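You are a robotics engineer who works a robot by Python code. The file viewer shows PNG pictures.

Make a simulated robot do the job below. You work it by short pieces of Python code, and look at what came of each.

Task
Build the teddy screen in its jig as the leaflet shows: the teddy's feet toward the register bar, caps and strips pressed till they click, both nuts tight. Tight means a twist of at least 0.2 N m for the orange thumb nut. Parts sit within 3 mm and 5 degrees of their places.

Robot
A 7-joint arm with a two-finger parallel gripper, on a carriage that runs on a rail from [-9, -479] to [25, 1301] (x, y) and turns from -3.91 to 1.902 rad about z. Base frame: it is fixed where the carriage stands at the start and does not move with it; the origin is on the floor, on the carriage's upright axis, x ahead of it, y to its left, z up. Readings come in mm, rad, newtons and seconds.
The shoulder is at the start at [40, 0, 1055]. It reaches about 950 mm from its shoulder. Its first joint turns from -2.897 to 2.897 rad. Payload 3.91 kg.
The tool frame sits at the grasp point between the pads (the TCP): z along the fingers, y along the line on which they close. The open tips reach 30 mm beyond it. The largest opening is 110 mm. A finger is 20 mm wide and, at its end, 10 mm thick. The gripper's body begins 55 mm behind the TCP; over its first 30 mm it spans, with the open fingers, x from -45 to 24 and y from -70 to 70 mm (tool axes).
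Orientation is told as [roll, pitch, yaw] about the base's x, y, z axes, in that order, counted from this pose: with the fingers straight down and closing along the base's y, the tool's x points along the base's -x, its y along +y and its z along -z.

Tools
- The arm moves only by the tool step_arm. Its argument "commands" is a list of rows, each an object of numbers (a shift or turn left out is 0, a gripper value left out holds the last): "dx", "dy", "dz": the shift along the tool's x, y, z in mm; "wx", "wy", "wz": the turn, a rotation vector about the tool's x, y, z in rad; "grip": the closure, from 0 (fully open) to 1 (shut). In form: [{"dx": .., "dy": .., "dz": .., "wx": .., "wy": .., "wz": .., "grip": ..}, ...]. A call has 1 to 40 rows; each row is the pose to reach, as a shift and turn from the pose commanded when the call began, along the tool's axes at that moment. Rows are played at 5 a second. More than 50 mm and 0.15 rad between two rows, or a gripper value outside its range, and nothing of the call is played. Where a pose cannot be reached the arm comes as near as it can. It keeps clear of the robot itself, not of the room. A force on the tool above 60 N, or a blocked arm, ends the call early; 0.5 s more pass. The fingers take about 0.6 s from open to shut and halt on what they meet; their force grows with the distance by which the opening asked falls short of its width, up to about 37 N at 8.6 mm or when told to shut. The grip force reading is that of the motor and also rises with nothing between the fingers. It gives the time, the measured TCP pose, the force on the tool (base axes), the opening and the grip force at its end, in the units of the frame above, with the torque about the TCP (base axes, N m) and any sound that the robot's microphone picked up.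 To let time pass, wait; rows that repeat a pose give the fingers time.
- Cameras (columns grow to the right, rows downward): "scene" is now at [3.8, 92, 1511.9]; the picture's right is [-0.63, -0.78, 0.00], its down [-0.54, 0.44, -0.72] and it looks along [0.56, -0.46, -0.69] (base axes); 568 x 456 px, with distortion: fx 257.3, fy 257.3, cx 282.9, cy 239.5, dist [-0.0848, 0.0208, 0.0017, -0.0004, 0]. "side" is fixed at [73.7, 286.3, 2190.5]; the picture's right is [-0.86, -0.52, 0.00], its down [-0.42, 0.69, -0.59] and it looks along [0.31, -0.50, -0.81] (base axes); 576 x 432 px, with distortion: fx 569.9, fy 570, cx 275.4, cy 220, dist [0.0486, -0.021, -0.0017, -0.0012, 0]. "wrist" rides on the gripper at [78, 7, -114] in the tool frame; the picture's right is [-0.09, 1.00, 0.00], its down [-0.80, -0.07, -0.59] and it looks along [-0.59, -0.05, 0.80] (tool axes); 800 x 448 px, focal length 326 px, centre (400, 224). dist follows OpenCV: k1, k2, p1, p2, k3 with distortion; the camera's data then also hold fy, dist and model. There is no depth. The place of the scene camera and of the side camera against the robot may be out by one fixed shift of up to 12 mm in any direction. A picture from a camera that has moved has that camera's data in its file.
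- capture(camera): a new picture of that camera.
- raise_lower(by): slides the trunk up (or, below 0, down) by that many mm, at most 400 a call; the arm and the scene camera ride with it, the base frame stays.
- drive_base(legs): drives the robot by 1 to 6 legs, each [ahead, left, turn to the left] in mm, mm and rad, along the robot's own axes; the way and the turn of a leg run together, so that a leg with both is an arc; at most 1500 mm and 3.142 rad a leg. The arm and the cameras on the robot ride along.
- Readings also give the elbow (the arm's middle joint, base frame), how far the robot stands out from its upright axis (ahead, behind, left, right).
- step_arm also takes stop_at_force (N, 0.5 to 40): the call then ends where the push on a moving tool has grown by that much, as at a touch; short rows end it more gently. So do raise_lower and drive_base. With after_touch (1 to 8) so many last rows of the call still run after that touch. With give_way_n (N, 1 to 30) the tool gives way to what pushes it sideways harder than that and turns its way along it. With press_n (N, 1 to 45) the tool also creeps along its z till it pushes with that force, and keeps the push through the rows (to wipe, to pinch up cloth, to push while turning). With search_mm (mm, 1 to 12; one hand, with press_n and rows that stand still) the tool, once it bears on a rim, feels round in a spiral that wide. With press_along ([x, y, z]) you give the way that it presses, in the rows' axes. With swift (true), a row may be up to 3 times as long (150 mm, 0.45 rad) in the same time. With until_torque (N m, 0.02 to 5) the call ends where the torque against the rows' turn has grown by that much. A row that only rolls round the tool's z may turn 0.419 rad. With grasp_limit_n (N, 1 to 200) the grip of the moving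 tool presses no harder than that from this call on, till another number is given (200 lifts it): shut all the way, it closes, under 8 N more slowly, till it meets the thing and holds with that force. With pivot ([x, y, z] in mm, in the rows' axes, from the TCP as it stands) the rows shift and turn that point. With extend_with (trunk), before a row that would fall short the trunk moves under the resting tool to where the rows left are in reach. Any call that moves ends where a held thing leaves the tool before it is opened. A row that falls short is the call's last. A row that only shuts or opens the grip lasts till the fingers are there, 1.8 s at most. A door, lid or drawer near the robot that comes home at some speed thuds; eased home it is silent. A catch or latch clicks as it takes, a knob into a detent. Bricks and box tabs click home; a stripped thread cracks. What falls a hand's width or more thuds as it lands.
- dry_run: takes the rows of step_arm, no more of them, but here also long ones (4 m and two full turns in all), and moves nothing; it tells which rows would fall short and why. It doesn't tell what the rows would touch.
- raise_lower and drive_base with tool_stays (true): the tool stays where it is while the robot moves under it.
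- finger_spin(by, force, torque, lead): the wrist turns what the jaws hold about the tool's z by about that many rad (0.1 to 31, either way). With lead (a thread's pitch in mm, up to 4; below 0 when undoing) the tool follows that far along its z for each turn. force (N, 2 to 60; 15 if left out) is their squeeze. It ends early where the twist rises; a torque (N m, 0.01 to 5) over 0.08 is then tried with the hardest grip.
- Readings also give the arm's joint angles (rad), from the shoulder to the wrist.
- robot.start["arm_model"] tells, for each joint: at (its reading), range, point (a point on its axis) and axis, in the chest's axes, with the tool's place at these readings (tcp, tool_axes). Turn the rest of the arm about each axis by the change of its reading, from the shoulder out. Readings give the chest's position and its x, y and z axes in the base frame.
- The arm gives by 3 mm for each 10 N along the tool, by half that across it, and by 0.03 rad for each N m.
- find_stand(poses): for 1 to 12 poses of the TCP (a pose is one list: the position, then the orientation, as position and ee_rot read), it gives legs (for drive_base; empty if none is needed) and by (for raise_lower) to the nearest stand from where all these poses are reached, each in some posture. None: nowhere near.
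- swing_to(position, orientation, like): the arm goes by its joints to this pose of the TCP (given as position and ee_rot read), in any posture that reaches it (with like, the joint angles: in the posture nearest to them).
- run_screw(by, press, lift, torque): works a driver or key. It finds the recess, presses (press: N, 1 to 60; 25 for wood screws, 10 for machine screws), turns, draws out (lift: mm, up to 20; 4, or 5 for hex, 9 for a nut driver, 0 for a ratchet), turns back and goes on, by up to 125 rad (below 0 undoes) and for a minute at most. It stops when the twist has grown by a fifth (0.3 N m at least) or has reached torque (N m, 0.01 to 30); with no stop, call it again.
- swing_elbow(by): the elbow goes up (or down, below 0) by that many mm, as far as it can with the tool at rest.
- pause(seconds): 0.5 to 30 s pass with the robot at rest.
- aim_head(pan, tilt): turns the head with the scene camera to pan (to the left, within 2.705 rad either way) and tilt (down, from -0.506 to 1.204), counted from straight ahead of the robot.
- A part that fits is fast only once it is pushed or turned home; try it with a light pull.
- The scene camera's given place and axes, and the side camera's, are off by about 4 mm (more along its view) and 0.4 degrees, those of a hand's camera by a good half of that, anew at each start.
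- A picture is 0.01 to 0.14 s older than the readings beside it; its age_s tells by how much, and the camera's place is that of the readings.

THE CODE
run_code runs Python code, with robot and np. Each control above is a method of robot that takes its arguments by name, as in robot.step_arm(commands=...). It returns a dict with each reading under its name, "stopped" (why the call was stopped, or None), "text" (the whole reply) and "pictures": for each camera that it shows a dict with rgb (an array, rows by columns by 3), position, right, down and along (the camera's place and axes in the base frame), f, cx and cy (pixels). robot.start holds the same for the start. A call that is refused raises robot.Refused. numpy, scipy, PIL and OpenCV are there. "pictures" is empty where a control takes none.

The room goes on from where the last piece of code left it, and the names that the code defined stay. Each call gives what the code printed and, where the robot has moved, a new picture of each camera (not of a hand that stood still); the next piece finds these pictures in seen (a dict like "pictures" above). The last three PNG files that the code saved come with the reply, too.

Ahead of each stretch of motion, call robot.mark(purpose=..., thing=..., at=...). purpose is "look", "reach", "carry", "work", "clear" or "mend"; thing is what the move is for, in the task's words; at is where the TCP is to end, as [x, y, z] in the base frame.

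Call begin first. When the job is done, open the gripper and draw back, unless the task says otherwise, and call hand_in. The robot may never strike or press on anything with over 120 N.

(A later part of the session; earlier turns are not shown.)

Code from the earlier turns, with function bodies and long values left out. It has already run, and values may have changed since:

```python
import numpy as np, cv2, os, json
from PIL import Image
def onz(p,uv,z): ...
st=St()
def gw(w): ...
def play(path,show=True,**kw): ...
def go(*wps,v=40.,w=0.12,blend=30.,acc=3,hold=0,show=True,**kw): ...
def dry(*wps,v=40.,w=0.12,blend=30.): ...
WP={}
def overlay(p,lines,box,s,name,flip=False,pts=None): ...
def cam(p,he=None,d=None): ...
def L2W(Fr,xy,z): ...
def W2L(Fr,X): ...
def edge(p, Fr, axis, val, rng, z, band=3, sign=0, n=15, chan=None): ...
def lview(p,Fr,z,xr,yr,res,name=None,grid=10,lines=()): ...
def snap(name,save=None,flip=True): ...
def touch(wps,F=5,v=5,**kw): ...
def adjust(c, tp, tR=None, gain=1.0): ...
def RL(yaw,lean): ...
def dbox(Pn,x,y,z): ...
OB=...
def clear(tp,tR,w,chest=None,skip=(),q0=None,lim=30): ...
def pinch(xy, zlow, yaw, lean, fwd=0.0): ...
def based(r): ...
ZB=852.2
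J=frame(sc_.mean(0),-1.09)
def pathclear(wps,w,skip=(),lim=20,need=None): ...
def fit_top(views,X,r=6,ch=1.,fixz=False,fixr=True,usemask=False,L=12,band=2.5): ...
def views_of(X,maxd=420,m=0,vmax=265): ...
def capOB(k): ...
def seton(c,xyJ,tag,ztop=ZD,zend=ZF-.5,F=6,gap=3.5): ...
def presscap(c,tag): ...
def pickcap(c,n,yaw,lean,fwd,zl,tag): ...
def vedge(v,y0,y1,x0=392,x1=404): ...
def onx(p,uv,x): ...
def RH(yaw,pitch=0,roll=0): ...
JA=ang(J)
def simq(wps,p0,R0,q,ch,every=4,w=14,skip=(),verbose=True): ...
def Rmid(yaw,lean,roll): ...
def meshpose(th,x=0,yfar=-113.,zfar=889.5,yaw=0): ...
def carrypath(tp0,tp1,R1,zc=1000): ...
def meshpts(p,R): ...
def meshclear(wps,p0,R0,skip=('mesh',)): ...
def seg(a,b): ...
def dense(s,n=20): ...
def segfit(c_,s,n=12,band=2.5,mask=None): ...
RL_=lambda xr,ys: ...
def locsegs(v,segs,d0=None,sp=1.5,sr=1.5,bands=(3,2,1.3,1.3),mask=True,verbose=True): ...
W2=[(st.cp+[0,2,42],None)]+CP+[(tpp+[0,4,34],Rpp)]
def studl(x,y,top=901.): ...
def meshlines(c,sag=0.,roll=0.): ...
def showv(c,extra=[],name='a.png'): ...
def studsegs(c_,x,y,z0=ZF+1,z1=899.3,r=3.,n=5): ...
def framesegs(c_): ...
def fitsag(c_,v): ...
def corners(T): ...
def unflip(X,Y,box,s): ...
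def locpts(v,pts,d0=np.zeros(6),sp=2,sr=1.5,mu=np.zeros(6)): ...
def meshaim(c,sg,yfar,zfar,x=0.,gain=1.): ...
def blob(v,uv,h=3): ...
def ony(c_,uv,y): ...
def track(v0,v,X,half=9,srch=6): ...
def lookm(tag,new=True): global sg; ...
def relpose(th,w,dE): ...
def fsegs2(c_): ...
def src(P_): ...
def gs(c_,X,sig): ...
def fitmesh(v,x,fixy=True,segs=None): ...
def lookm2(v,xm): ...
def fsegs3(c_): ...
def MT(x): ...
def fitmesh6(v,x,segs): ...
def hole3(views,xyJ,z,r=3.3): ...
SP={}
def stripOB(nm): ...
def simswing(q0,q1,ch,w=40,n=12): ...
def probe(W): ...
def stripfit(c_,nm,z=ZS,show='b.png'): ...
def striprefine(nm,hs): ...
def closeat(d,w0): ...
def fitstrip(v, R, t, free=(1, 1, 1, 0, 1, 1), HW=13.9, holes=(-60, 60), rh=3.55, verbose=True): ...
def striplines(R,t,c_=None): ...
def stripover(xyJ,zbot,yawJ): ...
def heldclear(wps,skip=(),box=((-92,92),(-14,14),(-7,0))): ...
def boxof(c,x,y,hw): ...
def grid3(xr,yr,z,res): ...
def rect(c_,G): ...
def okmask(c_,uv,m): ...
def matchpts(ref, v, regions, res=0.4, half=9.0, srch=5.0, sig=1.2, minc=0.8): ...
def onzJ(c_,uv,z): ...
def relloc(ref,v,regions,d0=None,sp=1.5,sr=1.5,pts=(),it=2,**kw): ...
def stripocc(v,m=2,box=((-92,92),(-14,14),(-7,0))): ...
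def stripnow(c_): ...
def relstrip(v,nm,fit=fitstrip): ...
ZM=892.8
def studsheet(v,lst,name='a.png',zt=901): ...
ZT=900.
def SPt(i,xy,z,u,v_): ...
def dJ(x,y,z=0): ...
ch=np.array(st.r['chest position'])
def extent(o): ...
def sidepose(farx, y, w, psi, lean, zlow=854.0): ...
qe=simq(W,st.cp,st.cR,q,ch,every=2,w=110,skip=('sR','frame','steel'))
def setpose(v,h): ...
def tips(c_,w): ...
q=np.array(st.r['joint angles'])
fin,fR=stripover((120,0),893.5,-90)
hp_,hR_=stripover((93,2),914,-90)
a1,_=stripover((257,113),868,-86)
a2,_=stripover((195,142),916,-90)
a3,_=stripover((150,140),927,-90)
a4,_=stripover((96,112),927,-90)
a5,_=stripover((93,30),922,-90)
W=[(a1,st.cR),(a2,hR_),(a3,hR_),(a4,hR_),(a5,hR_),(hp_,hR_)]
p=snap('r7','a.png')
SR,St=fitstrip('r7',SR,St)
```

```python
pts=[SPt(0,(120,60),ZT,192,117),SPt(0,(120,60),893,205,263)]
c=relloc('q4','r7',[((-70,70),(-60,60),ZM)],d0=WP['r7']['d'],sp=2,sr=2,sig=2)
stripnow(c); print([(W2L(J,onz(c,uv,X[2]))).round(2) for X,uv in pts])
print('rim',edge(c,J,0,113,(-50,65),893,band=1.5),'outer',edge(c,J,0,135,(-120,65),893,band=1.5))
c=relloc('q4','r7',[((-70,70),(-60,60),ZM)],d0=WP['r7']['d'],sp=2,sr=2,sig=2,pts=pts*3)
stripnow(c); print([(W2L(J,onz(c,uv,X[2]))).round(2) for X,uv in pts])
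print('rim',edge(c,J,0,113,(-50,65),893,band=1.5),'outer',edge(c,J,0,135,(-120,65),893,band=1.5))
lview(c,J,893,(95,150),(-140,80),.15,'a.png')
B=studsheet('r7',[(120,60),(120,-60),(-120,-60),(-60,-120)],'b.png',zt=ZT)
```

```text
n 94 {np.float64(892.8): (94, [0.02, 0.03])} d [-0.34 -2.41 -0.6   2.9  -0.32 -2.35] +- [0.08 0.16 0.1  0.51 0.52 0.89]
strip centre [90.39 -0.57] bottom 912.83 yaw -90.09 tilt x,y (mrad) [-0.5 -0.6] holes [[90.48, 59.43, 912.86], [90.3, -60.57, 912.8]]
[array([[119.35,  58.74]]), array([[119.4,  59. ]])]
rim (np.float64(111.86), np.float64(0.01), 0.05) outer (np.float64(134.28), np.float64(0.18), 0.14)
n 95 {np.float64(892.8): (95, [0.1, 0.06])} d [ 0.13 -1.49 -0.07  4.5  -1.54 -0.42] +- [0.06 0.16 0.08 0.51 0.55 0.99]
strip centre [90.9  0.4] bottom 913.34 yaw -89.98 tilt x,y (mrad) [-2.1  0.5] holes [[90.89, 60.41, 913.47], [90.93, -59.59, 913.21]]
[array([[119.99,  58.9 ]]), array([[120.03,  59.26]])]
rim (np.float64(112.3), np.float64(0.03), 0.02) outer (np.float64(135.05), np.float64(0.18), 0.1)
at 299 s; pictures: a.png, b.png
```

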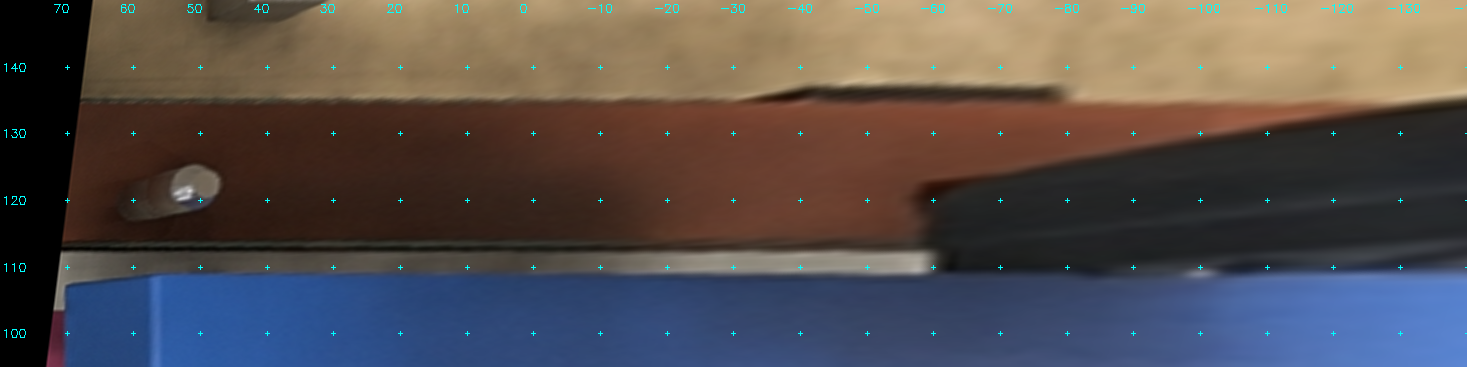

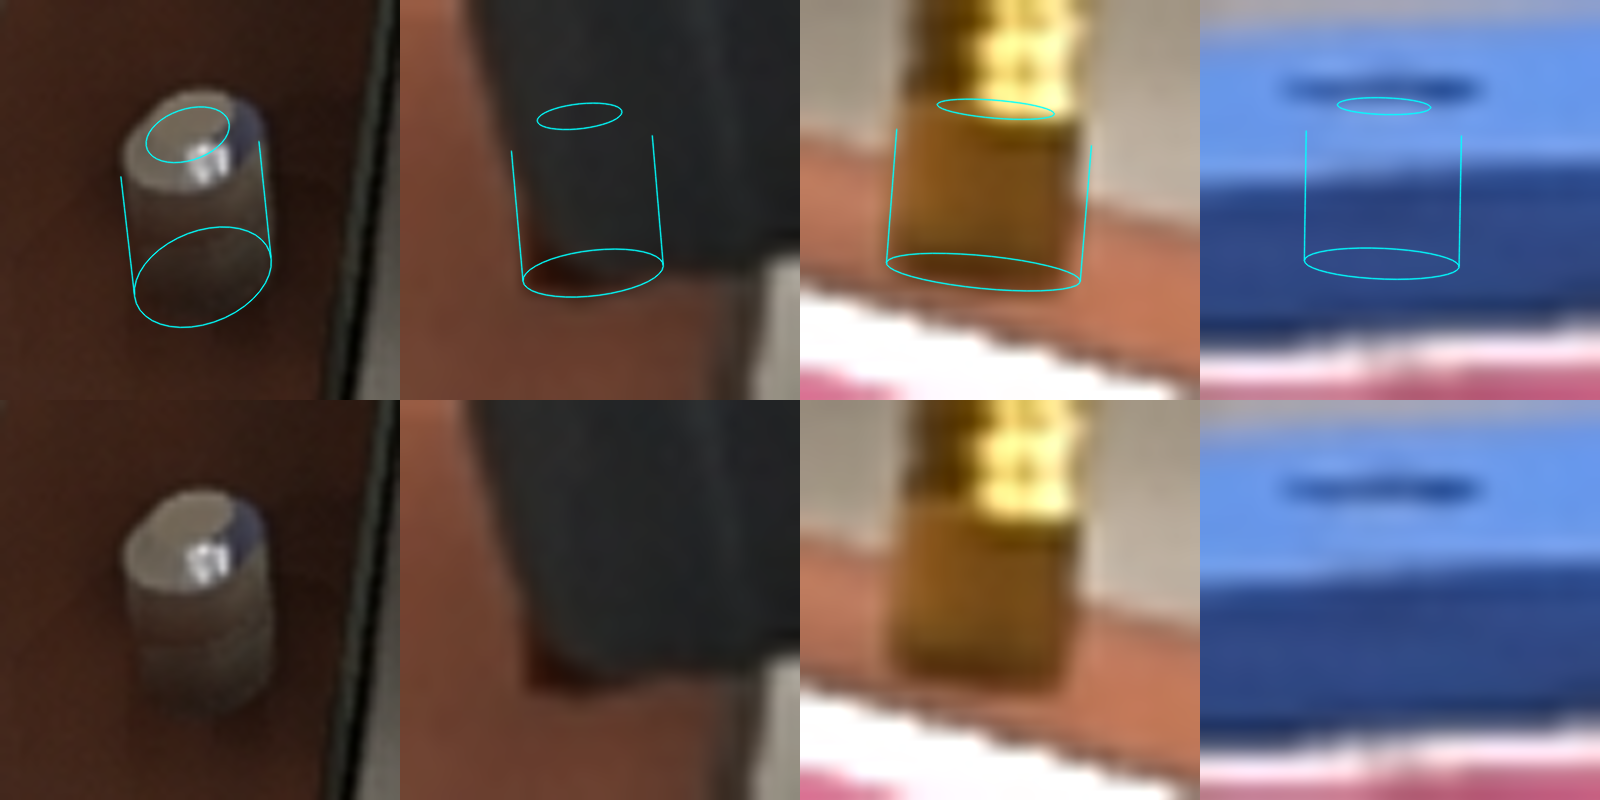

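```python
TG=np.array([119.9,-.9])
tp,tR=stripover(TG,903.8,-90.1)
cp,cR=adjust(c,tp,tR); cp=cp+[-1.5,0,.3]
mid=np.r_[cp[:2]+(st.cp[:2]-cp[:2])*.15,cp[2]+4]
heldclear([(mid,cR),(cp,cR)]); pathclear([(mid,cR),(cp,cR)],27,lim=40)
r=go((mid,cR),(cp,cR),v=20,blend=6,acc=2,hold=1)
p=snap('r8','a.png'); p['occ']=[]
SR,St=fitstrip('r8',SR,St); stripocc('r8')
RG=[((-70,70),(-60,60),ZM),((228,330),(-130,60),ZB)]
c=relloc('r7','r8',RG,sig=1.6); stripnow(c)
```

```text
held [(4, 'steel'), (10, 'frame'), (16, 'dFR'), (16, 'sL'), (17, 'dFL'), (18, 'sR')]
clear: [(11, ('fing', 'frame')), (28, ('cam', 'dFL')), (28, ('fore', 'shelf')), (31, ('wrist', 'shelf')), (39, ('fing', 'jig'))] q[-0.55, 1.06, -1.25, 1.44, 0.27, 0.92, 1.18] e0.0 reach606
t 299.9 p [621.1, -466.3, 932.0] rpy [0.0, -0.786, -1.587] F [0.7, 0.3, 0.7] T [0.02, 0.0, -0.01] w 26.8 ff 36.9 stop None
    joints allow a turn about the tool's z of : [2.269, -4.887]
   meas-cmd [-0.45 -0.36  0.08] [0.0008, -0.0002, 0.0046] q [-0.55, 1.035, -1.222, 1.447, 0.236, 0.913, 1.197] elbow [339.5, -108.0, 1138.2] chest [-5.5, -250.7, 956.5]
  snap r8 [ 620.69 -466.27  931.75] [ -0.04 -44.99 -91.  ] -cmd [-0.86 -0.33 -0.17] [1.5 0.3 2.9]
strip in tool [ 4.06 -0.13 24.63] x axis [-0.7077, -0.0006, 0.7065] res 0.17 low corner above bottom 0.42
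n 213 {np.float64(892.8): (108, [0.03, 0.04]), np.float64(852.2): (105, [0.06, 0.08])} d [ 0.06 -1.86  0.43  3.59 -0.8  -1.51] +- [0.05 0.03 0.02 0.25 0.1  0.28]
strip centre [119.76  -1.78] bottom 904.83 yaw -90.06 tilt x,y (mrad) [-2.9 -0.1] holes [[119.83, 58.24, 905.01], [119.7, -61.76, 904.66]]
at 300 s; pictures: scene, wrist, side, a.png
```

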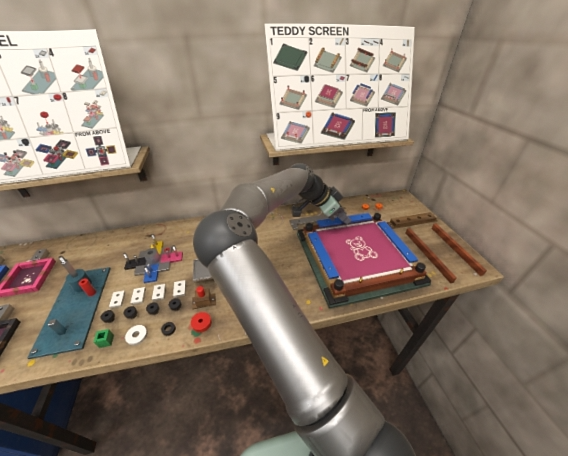

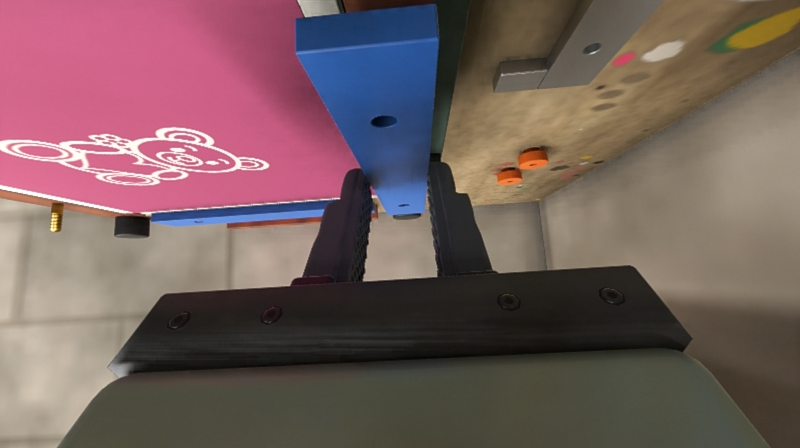

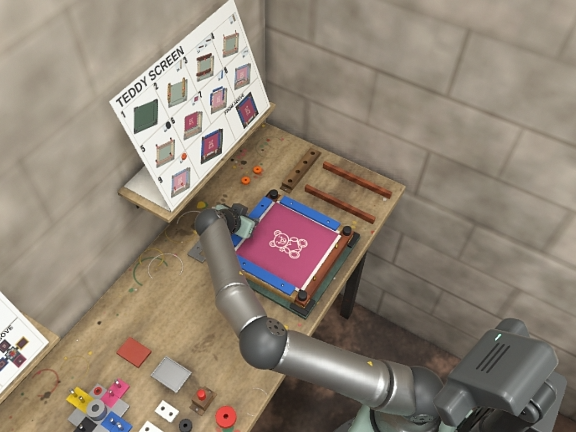

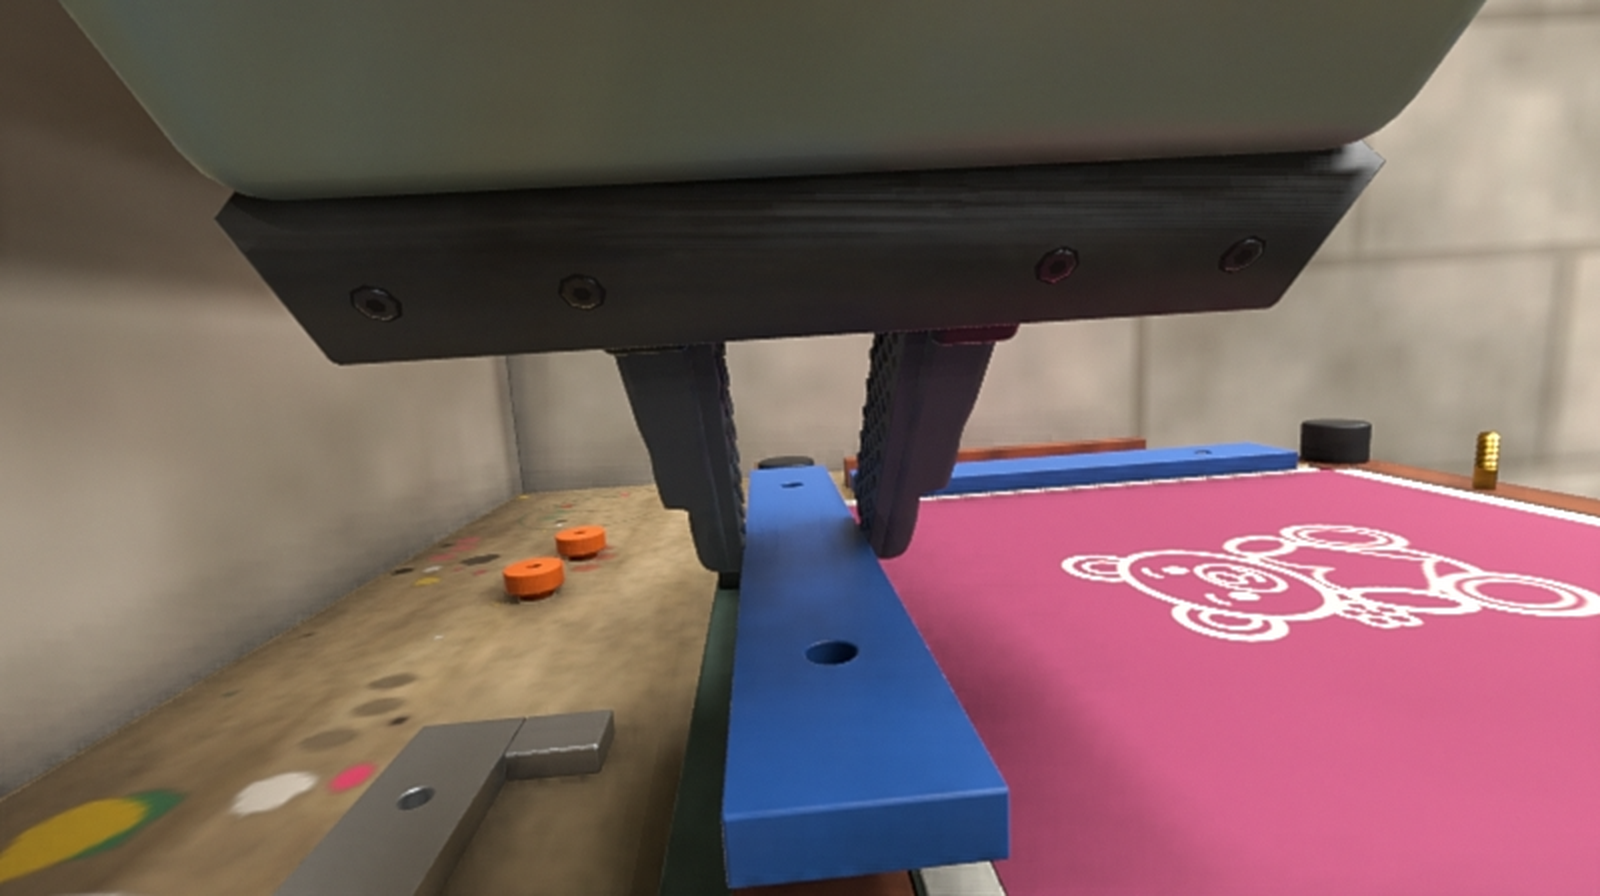

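```python
r=go((st.cp+dJ(0,.5,-2.8),None),v=5,acc=1,hold=1)
p=snap('r9'); stripocc('r9'); c=relloc('r8','r9',RG,sig=1.6); stripnow(c)
e=TG-W2L(J,c['t']+c['R']@St); print(e)
if np.abs(e).max()<1.3:
    cp=st.cp+dJ(*(e*.6))
    r=touch([(cp-[0,0,1],None),(cp-[0,0,11.5],None)],F=7,v=5)
    p=snap('r10','a.png'); stripocc('r10'); c=relloc('r9','r10',RG,sig=1.6); SR,St=fitstrip('r10',SR,St); stripnow(c); print(r.get('heard'))
```

```text
t 300.6 p [620.8, -464.1, 927.7] rpy [0.0, -0.786, -1.587] F [-0.1, -0.3, 0.0] T [0.03, 0.03, 0.01] w 26.8 ff 36.7 stop None
    joints allow a turn about the tool's z of : [2.269, -4.887]
   meas-cmd [-0.76  1.34 -1.42] [0.0008, -0.0002, 0.0046] q [-0.555, 1.038, -1.22, 1.452, 0.237, 0.908, 1.203] elbow [337.7, -104.2, 1139.0] chest [-5.5, -250.7, 956.5]
  snap r9 [ 620.55 -464.36  928.7 ] [  0.03 -45.03 -91.07] -cmd [-1.01  1.08 -0.41] [ 0.9 -0.6  2.6]
n 233 {np.float64(892.8): (113, [0.03, 0.05]), np.float64(852.2): (120, [0.05, 0.05])} d [ 0.27 -1.47  0.1   3.76 -1.07 -0.31] +- [0.04 0.03 0.01 0.21 0.1  0.25]
strip centre [119.83   0.52] bottom 901.46 yaw -90.01 tilt x,y (mrad) [-2.4  1. ] holes [[119.85, 60.53, 901.61], [119.83, -59.47, 901.32]]
[ 0.07 -1.42]
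at 301 s; pictures: scene, wrist, side
```

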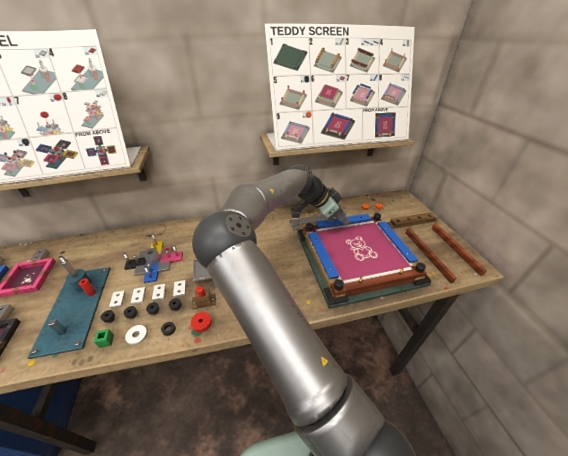

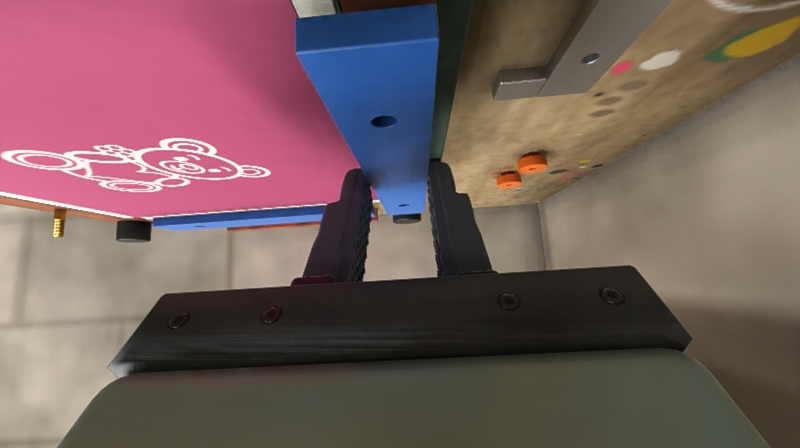

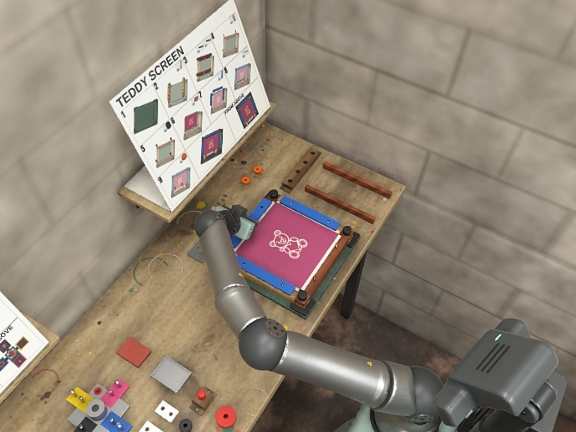

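```python
cp=st.cp+dJ(0,-.8)
r=touch([(cp-[0,0,1.5],None),(cp-[0,0,11.5],None)],F=7,v=4)
p=snap('r10','a.png'); stripocc('r10'); c=relloc('r9','r10',RG,sig=1.6); SR,St=fitstrip('r10',SR,St); stripnow(c); print(r.get('heard'))
```

```text
t 302.0 p [620.6, -465.4, 921.7] rpy [0.0, -0.786, -1.587] F [0.2, -0.6, 0.9] T [-0.01, 0.02, 0.02] w 26.8 ff 36.5 stop stopped in row 4: the force on the tool changed by as much as was asked; the commanded pose now lies on the row's line, as far along as the tool got
    joints allow a turn about the tool's z of : [2.269, -4.887]
    heard : snap
    stopped in row 4 : the force on the tool changed by as much as was asked; the commanded pose now lies on the row's line, as far along as the tool got
  snap r10 [ 620.65 -466.06  921.34] [  0.01 -45.02 -90.98] -cmd [ 0.05 -0.66 -0.36] [ 1.  -0.3  3.8]
n 234 {np.float64(892.8): (110, [0.04, 0.06]), np.float64(852.2): (124, [0.07, 0.07])} d [ 0.06 -1.24 -0.02  2.74 -1.3  -1.34] +- [0.04 0.03 0.01 0.2  0.1  0.26]
strip in tool [ 4.42 -0.17 23.77] x axis [-0.7068, -0.0009, 0.7074] res 0.11 low corner above bottom 0.07
strip centre [119.71  -0.11] bottom 894.34 yaw -90.02 tilt x,y (mrad) [-2.8  1. ] holes [[119.74, 59.91, 894.51], [119.7, -60.09, 894.18]]
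snap
at 302 s; pictures: scene, wrist, side, a.png
```

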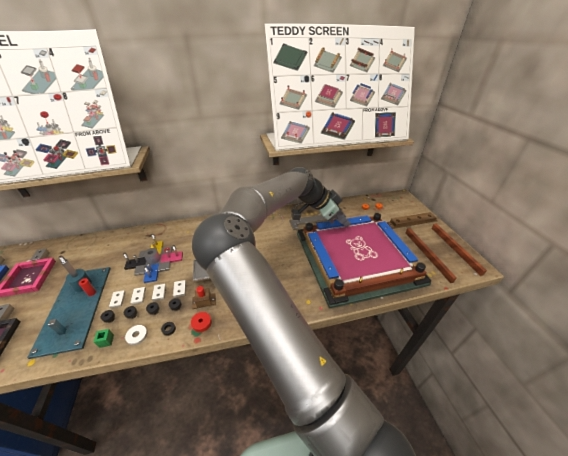

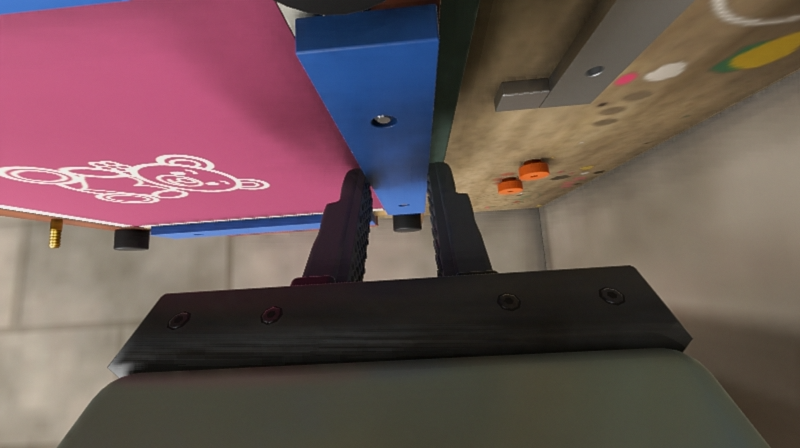

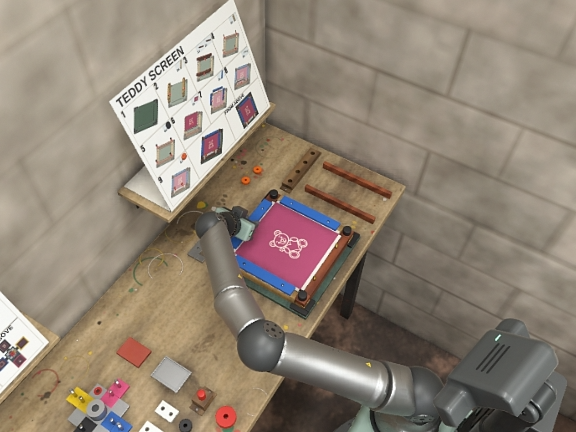

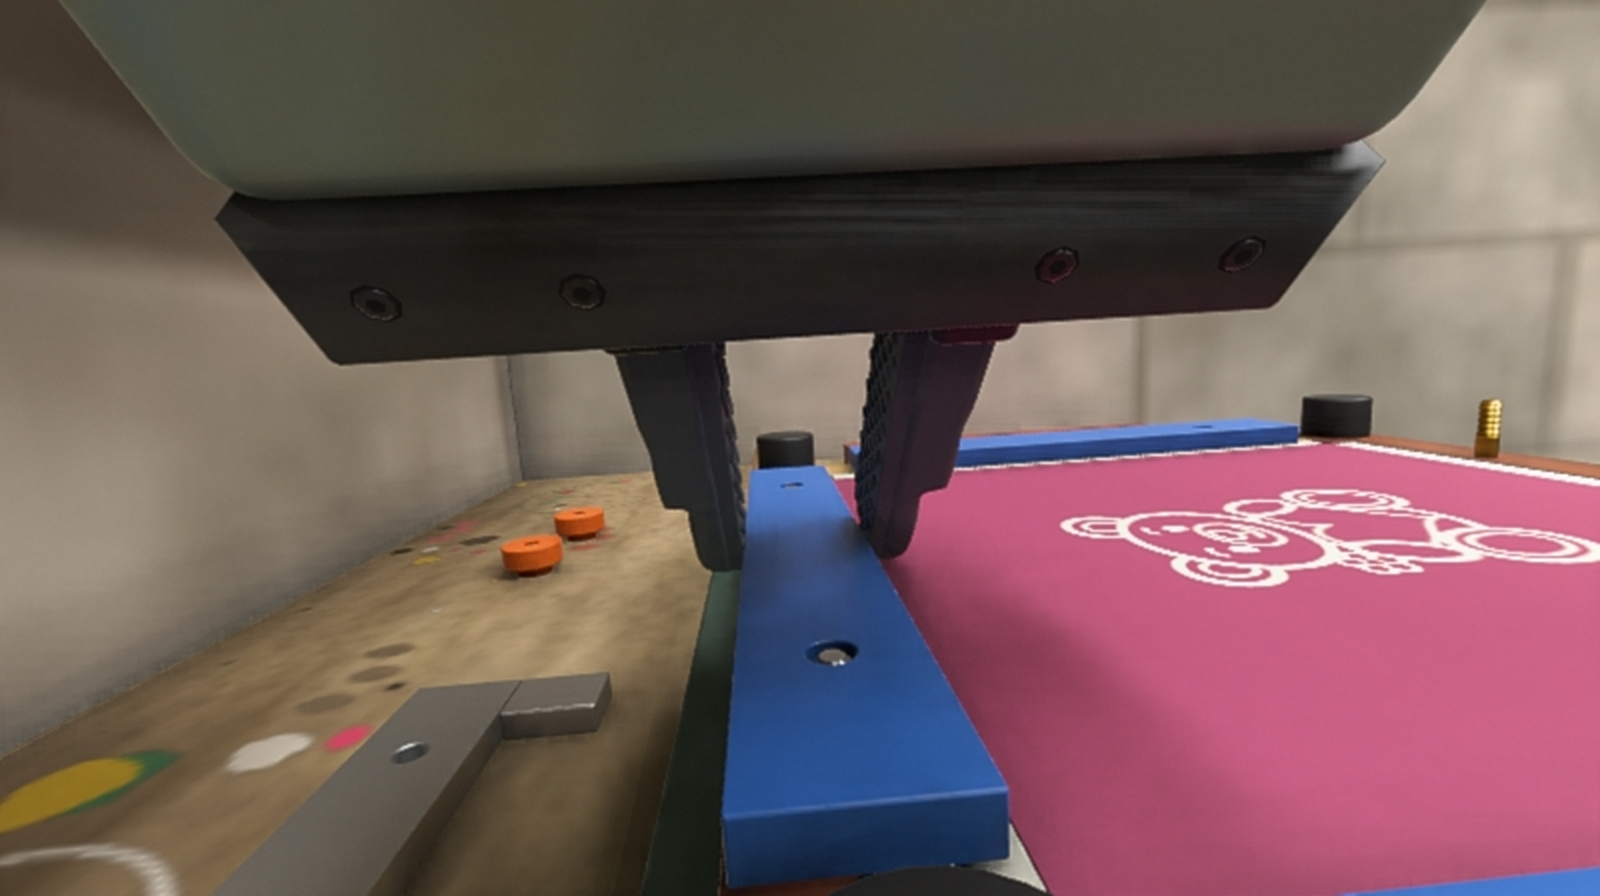

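```python
z0=st.cp[2]
robot.mark(purpose='work',thing='blue strip',at=(st.cp-[0,0,.5]).round(1).tolist())
r=touch([(st.cp-[0,0,6],None)],F=16,v=3.1); print(r.get('heard'))
p=snap('r11')
r=go((np.r_[st.cp[:2],z0+2.0],None),v=8,acc=1,hold=2)
p=snap('r12','a.png'); print(r.get('heard'))
ims=[]
for v in('r10','r11','r12'):
    ims.append(np.vstack([overlay(cam(v),[],(355,92,415,152),7,None,flip=True),overlay(cam(v),[],(375,180,435,240),7,None,flip=True)]))
Image.fromarray(np.hstack(ims)).save('b.png')
```

```text
t 302.8 p [620.6, -465.3, 921.6] rpy [0.001, -0.79, -1.589] F [1.0, -0.3, 13.7] T [-0.04, 0.1, 0.0] w 26.8 ff 37.0 stop None
    joints allow a turn about the tool's z of : [2.269, -4.887]
None
  snap r11 [ 621.1  -465.38  920.95] [  0.15 -45.26 -91.09] -cmd [0.5  0.02 5.25] [-3.2 -2.   3.8]
t 303.7 p [621.4, -466.2, 920.9] rpy [0.001, -0.787, -1.588] F [0.4, 0.5, -3.3] T [-0.06, -0.02, 0.02] w 26.8 ff 36.6 stop None
    mean force : [0.23, 0.77, -2.6]
    joints allow a turn about the tool's z of : [2.269, -4.887]
   meas-cmd [ 0.8 -0.8 -2.8] [-0.0002, -0.0009, 0.0044] q [-0.555, 1.058, -1.229, 1.457, 0.262, 0.897, 1.19] elbow [340.5, -102.9, 1132.4] chest [-4.9, -250.3, 955.5]
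  snap r12 [ 620.96 -466.22  921.11] [ -0.02 -45.12 -90.98] -cmd [ 0.36 -0.82 -2.59] [-0.6  0.1  3.5]
None
at 304 s; pictures: scene, wrist, side, a.png, b.png
```

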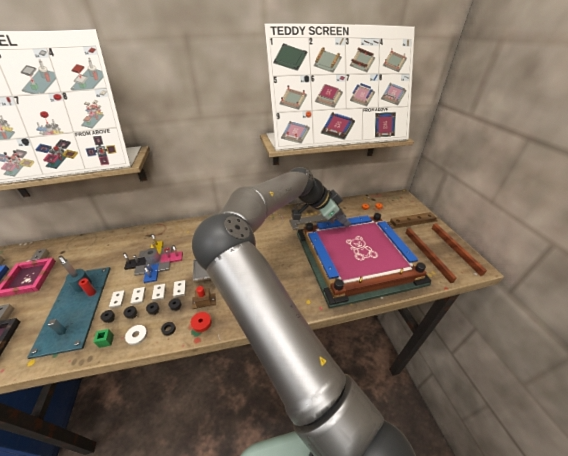

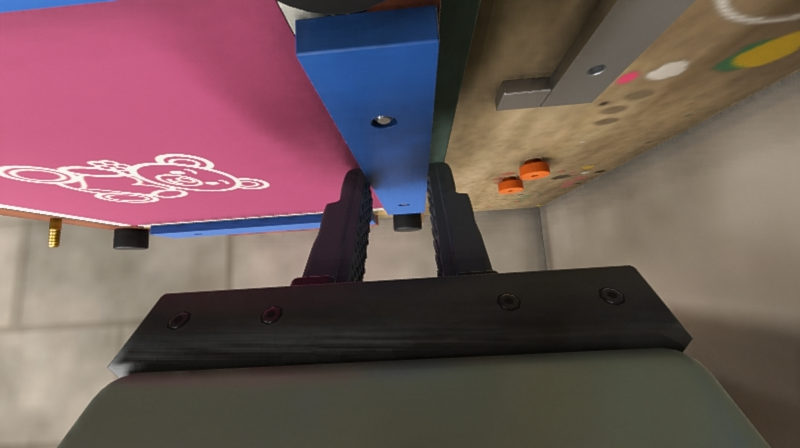

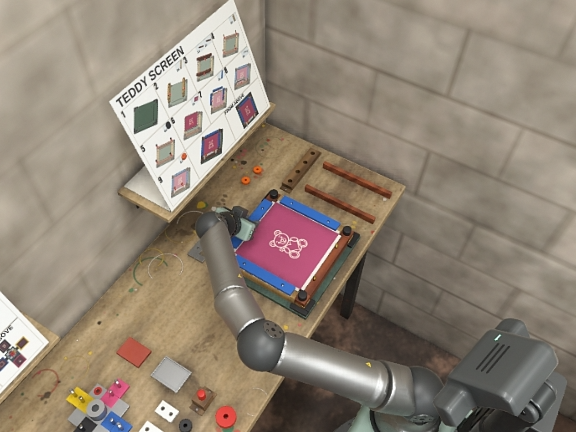

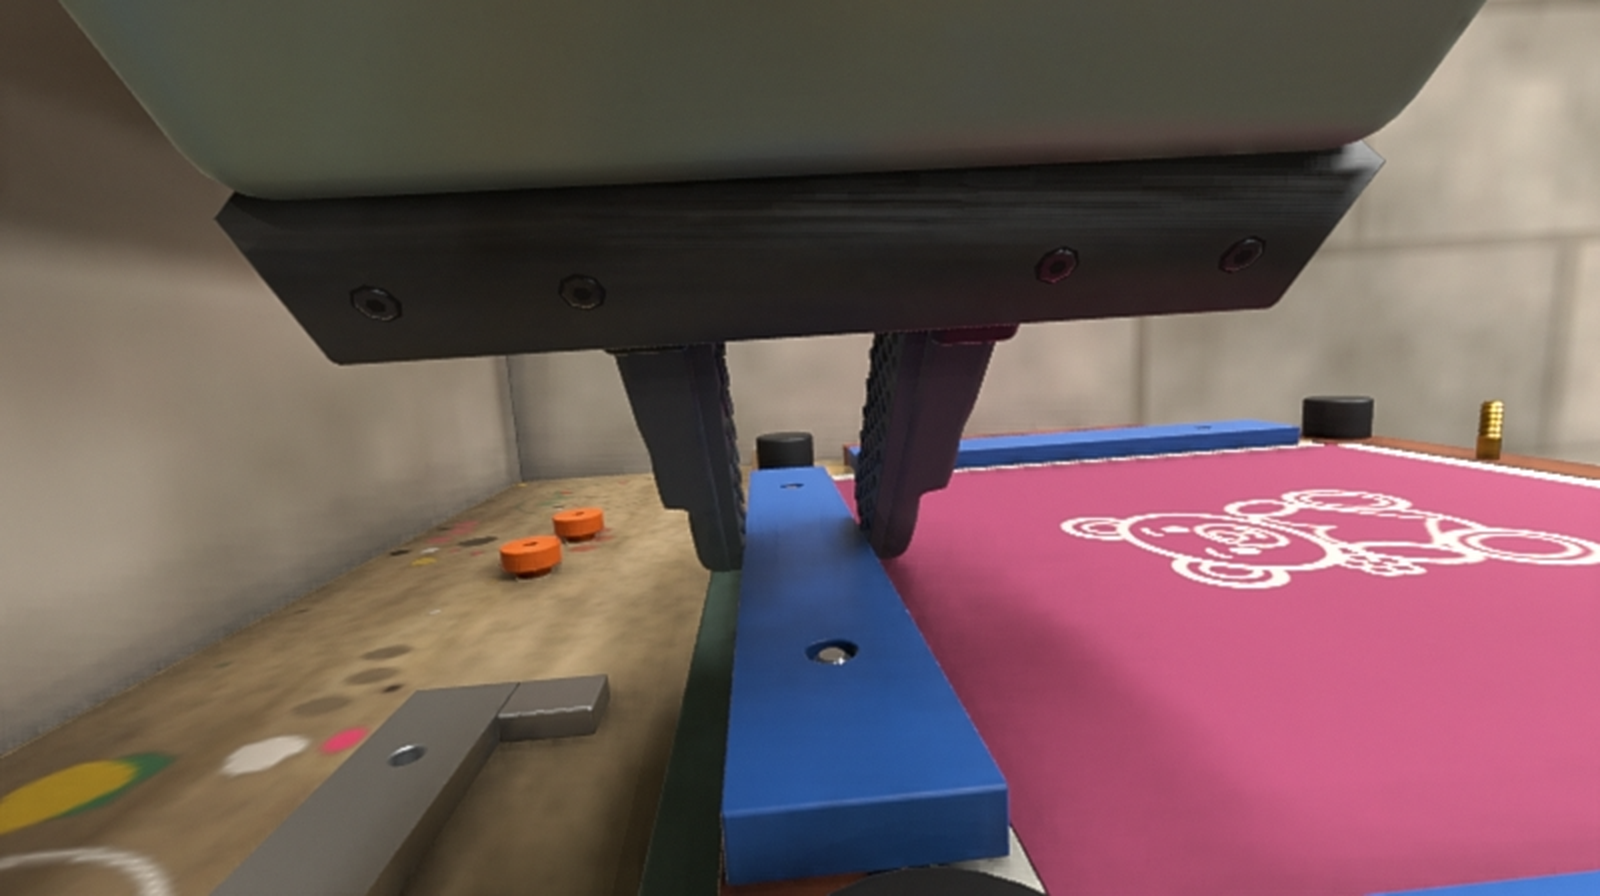

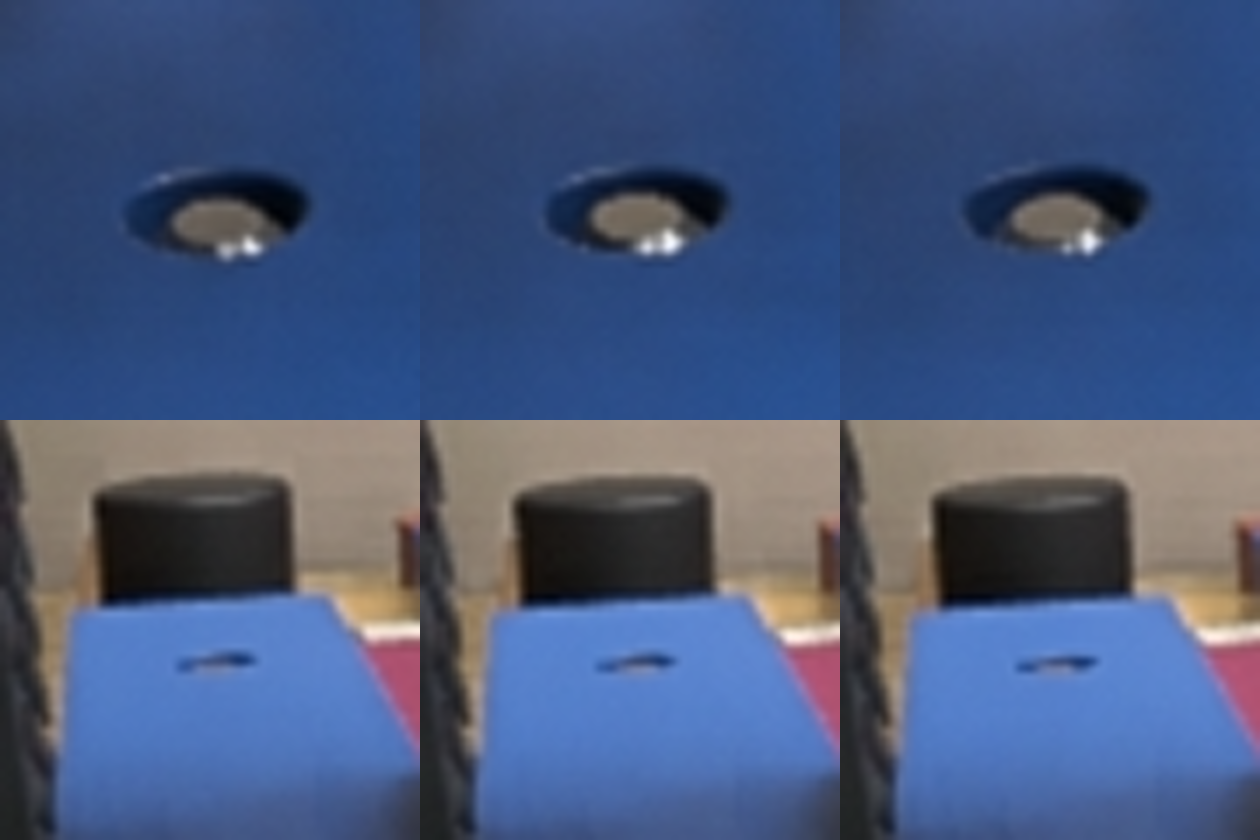

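```python
OB['sB']=lambda P_:dbox(P_,(106,134),(-92,92),(893,901.5))
ch=np.array(st.r['chest position']); q=np.array(st.r['joint angles'])
SP['bar']=(np.array([212.8,65.4]),-89.8)
gp,gR=pinch(L2W(J,SP['bar'][0],0)[:2],853.6,JA+SP['bar'][1],45,0.)
hov=gp+[0,0,13]
rel=np.r_[st.cp[:2],z0]
up=rel+[-1,8,20]
m1=L2W(J,(135,95),947); m2=L2W(J,(188,125),940); m3=L2W(J,(208,100),903)
W=[(up,None,gw(42)),(m1,gR,gw(42)),(m2,gR,gw(42)),(m3,gR,gw(42)),(hov,gR,gw(42))]
pathclear(W,42,skip=('sB','bench','frame'),lim=40,need=5)
qe=simq(W,st.cp,st.cR,q,ch,every=2,w=42,skip=('sB','frame'))
print(clear(gp,gR,42,ch,q0=qe,lim=40),clear(hov,gR,42,ch,q0=qe,lim=40))
fin,fR=pinch(L2W(J,(-120,0),0)[:2],894.5,JA-90,45,0.)
W2=[(m3,gR),(m2+[0,0,5],gR),(L2W(J,(100,110),955),fR),(L2W(J,(-90,20),955),fR),(fin+[0,0,25],fR),(fin,fR)]
simq(W2,gp,gR,qe,ch,every=3,w=28)
dry(*(W+[(gp,gR)]+W2))
```

```text
clear: [(4, ('fore', 'shelf')), (7, ('wrist', 'shelf')), (10, ('fing', 'bar')), (17, ('body', 'dFL')), (17, ('fing', 'dFL')), (18, ('fing', 'steel')), (25, ('fing', 'blocks'))] q[-0.44, 1.26, -1.22, 0.99, 0.35, 1.18, 1.32] e0.0 reach687
Traceback (most recent call last):
  File "code195", line 11, in <module>
    pathclear(W,42,skip=('sB','bench','frame'),lim=40,need=5)
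    ~~~~~~~~~^^^^^^^^^^^^^^^^^^^^^^^^^^^^^^^^^^^^^^^^^^^^^^^^
  File "code66", line 10, in pathclear
    assert not bad,bad
           ^^^^^^^
AssertionError: [(('fore', 'shelf'), 4)]
at 304 s; pictures: none, as the robot has not moved
```

```python
print(clear(gp,gR,42,ch,q0=q,lim=40)); print(clear(hov,gR,42,ch,q0=q,lim=40))
R52=RL(JA-90,52)
for nm,(m1,m2,m3,Rm) in {'a':((120,110,947),(185,155,938),(210,125,896),gR),'b':((122,95,946),(185,140,938),(210,112,896),R52),'c':((125,85,946),(183,128,936),(210,105,896),RL(JA-90,55))}.items():
    m1,m2,m3=[L2W(J,m[:2],m[2]) for m in(m1,m2,m3)]
    W=[(up,None,gw(42)),(m1,Rm,gw(42)),(m2,Rm,gw(42)),(m3,Rm if 0 else RL(JA-90,48),gw(42)),(hov,gR,gw(42))]
    print(nm); simq(W,st.cp,st.cR,q,ch,w=42,skip=('sB','frame','bar'),verbose=False)
```

```text
([(1, 'fing', 'bench'), (7, 'fing', 'bar'), (12, 'body', 'frame'), (14, 'body', 'dFL'), (24, 'fing', 'jig'), (26, 'body', 'blocks')], 'q[-0.44, 1.27, -1.21, 1.0, 0.36, 1.16, 1.33] e0.0 reach686')
([(10, 'fing', 'bar'), (14, 'fing', 'bench'), (17, 'body', 'dFL'), (23, 'body', 'frame'), (27, 'fing', 'jig'), (32, 'fing', 'blocks')], 'q[-0.44, 1.26, -1.21, 0.99, 0.35, 1.18, 1.32] e0.0 reach687')
a
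 margin [2.16 0.8  1.32 0.96 2.51 0.78 1.61] [(4, ('fing', 'dFL')), (14, ('fing', 'bench')), (17, ('body', 'dFL')), (19, ('fing', 'sL')), (23, ('fing', 'blocks')), (23, ('fore', 'shelf'))]
b
 margin [2.17 0.8  1.31 0.96 2.5  0.8  1.6 ] [(14, ('fing', 'bench')), (15, ('fing', 'dFL')), (17, ('body', 'dFL')), (23, ('fing', 'blocks')), (23, ('fing', 'steel'))]
c
 margin [2.18 0.8  1.3  0.96 2.5  0.82 1.58] [(13, ('fing', 'dFL')), (14, ('fing', 'bench')), (17, ('body', 'dFL')), (22, ('fing', 'blocks')), (22, ('fing', 'steel'))]
at 304 s; pictures: none, as the robot has not moved
```

```python
m1,m2,m3=[L2W(J,m[:2],m[2]) for m in((122,95,947),(186,140,939),(211,112,897))]
R48=RL(JA-90,48)
W=[(up,None,gw(42)),(m1,R52,gw(42)),(m2,R52,gw(42)),(m3,R48,gw(42)),(hov,gR,gw(42))]
pathclear(W,42,skip=('sB','bench','frame'),lim=40,need=12)
fin,fR=pinch(L2W(J,(-120,0),0)[:2],894.5,JA-90,45,0.)
W2=[(m3,gR),(L2W(J,(186,160),945),gR),(L2W(J,(100,120),955),fR),(L2W(J,(-90,20),955),fR),(fin+[0,0,25],fR),(fin,fR)]
qe=simq(W,st.cp,st.cR,q,ch,w=42,skip=('sB','frame'),verbose=False)
simq(W2,gp,gR,qe,ch,every=3,w=28)
dry(*(W+[(gp,gR)]+W2))
robot.mark(purpose='clear',thing='blue strip',at=up.round(1).tolist())
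play([(rel,st.cR,1.0),(rel,st.cR,gw(36)),(rel,st.cR,gw(40))],show=False)
robot.mark(purpose='reach',thing='register bar',at=gp.round(1).tolist())
r=go(*W,v=28,w=.08,blend=25,hold=1)
p=snap('g1','a.png'); p['occ']=[]
```

```text
clear: [(9, ('fing', 'dFL')), (10, ('fing', 'bar')), (17, ('body', 'dFL')), (24, ('fing', 'steel')), (25, ('fing', 'blocks')), (26, ('fore', 'shelf')), (27, ('fing', 'jig'))] q[-0.44, 1.26, -1.22, 0.99, 0.36, 1.18, 1.31] e0.0 reach687
 margin [2.16 0.79 1.31 0.96 2.5  0.8  1.6 ] [(9, ('fing', 'dFL')), (10, ('fing', 'bar')), (14, ('fing', 'bench')), (17, ('body', 'dFL')), (24, ('fing', 'steel')), (25, ('fing', 'blocks'))]
0 [ 714. -393.  886.] [-0.46  1.27 -1.22  1.    0.36  1.18  1.33] 0.0 elb [ 379. -119. 1056.]
3 [ 682. -330.  942.] [-0.63  1.14 -1.23  1.13  0.27  1.23  1.36] 0.0 elb [ 341.  -74. 1102.]
6 [ 582. -371.  955.] [-0.81  0.94 -1.27  1.61  0.13  0.97  1.33] 0.0 elb [ 277.  -49. 1172.]
9 [ 479. -422.  955.] [-0.92  0.73 -1.33  1.98 -0.09  0.74  1.39] 0.0 elb [ 221.  -66. 1234.]
12 [ 386. -463.  946.] [-1.03  0.54 -1.46  2.26 -0.38  0.57  1.55] 0.0 elb [ 169.  -99. 1279.]
14 [ 381. -464.  921.] [-0.98  0.6  -1.42  2.3  -0.31  0.49  1.53] 0.0 elb [ 188.  -88. 1265.]
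 margin [1.83 0.79 1.1  0.27 2.48 0.77 1.45] [(0, ('fing', 'bar')), (0, ('fing', 'frame')), (7, ('fing', 'bench')), (12, ('fing', 'dFL')), (18, ('body', 'dFL')), (18, ('body', 'frame'))]
22 every row is in reach
t 307.7 p [713.1, -403.5, 894.1] rpy [0.006, -0.787, -1.592] F [-0.2, 0.1, -0.7] T [0.0, -0.01, 0.0] w 41.8 ff 0.0 stop None
    joints allow a turn about the tool's z of : [1.92, -4.887]
   meas-cmd [-1.74  0.97  0.63] [-0.0017, -0.0042, -0.0014] q [-0.436, 1.229, -1.161, 1.002, 0.288, 1.159, 1.351] elbow [379.0, -129.8, 1068.5] chest [-5.0, -250.2, 955.6]
  snap g1 [ 713.37 -404.42  893.87] [  0.44 -45.13 -91.3 ] -cmd [-1.47  0.05  0.4 ] [-2.3 -5.4 -1.6]
at 308 s; pictures: scene, wrist, side, a.png
```

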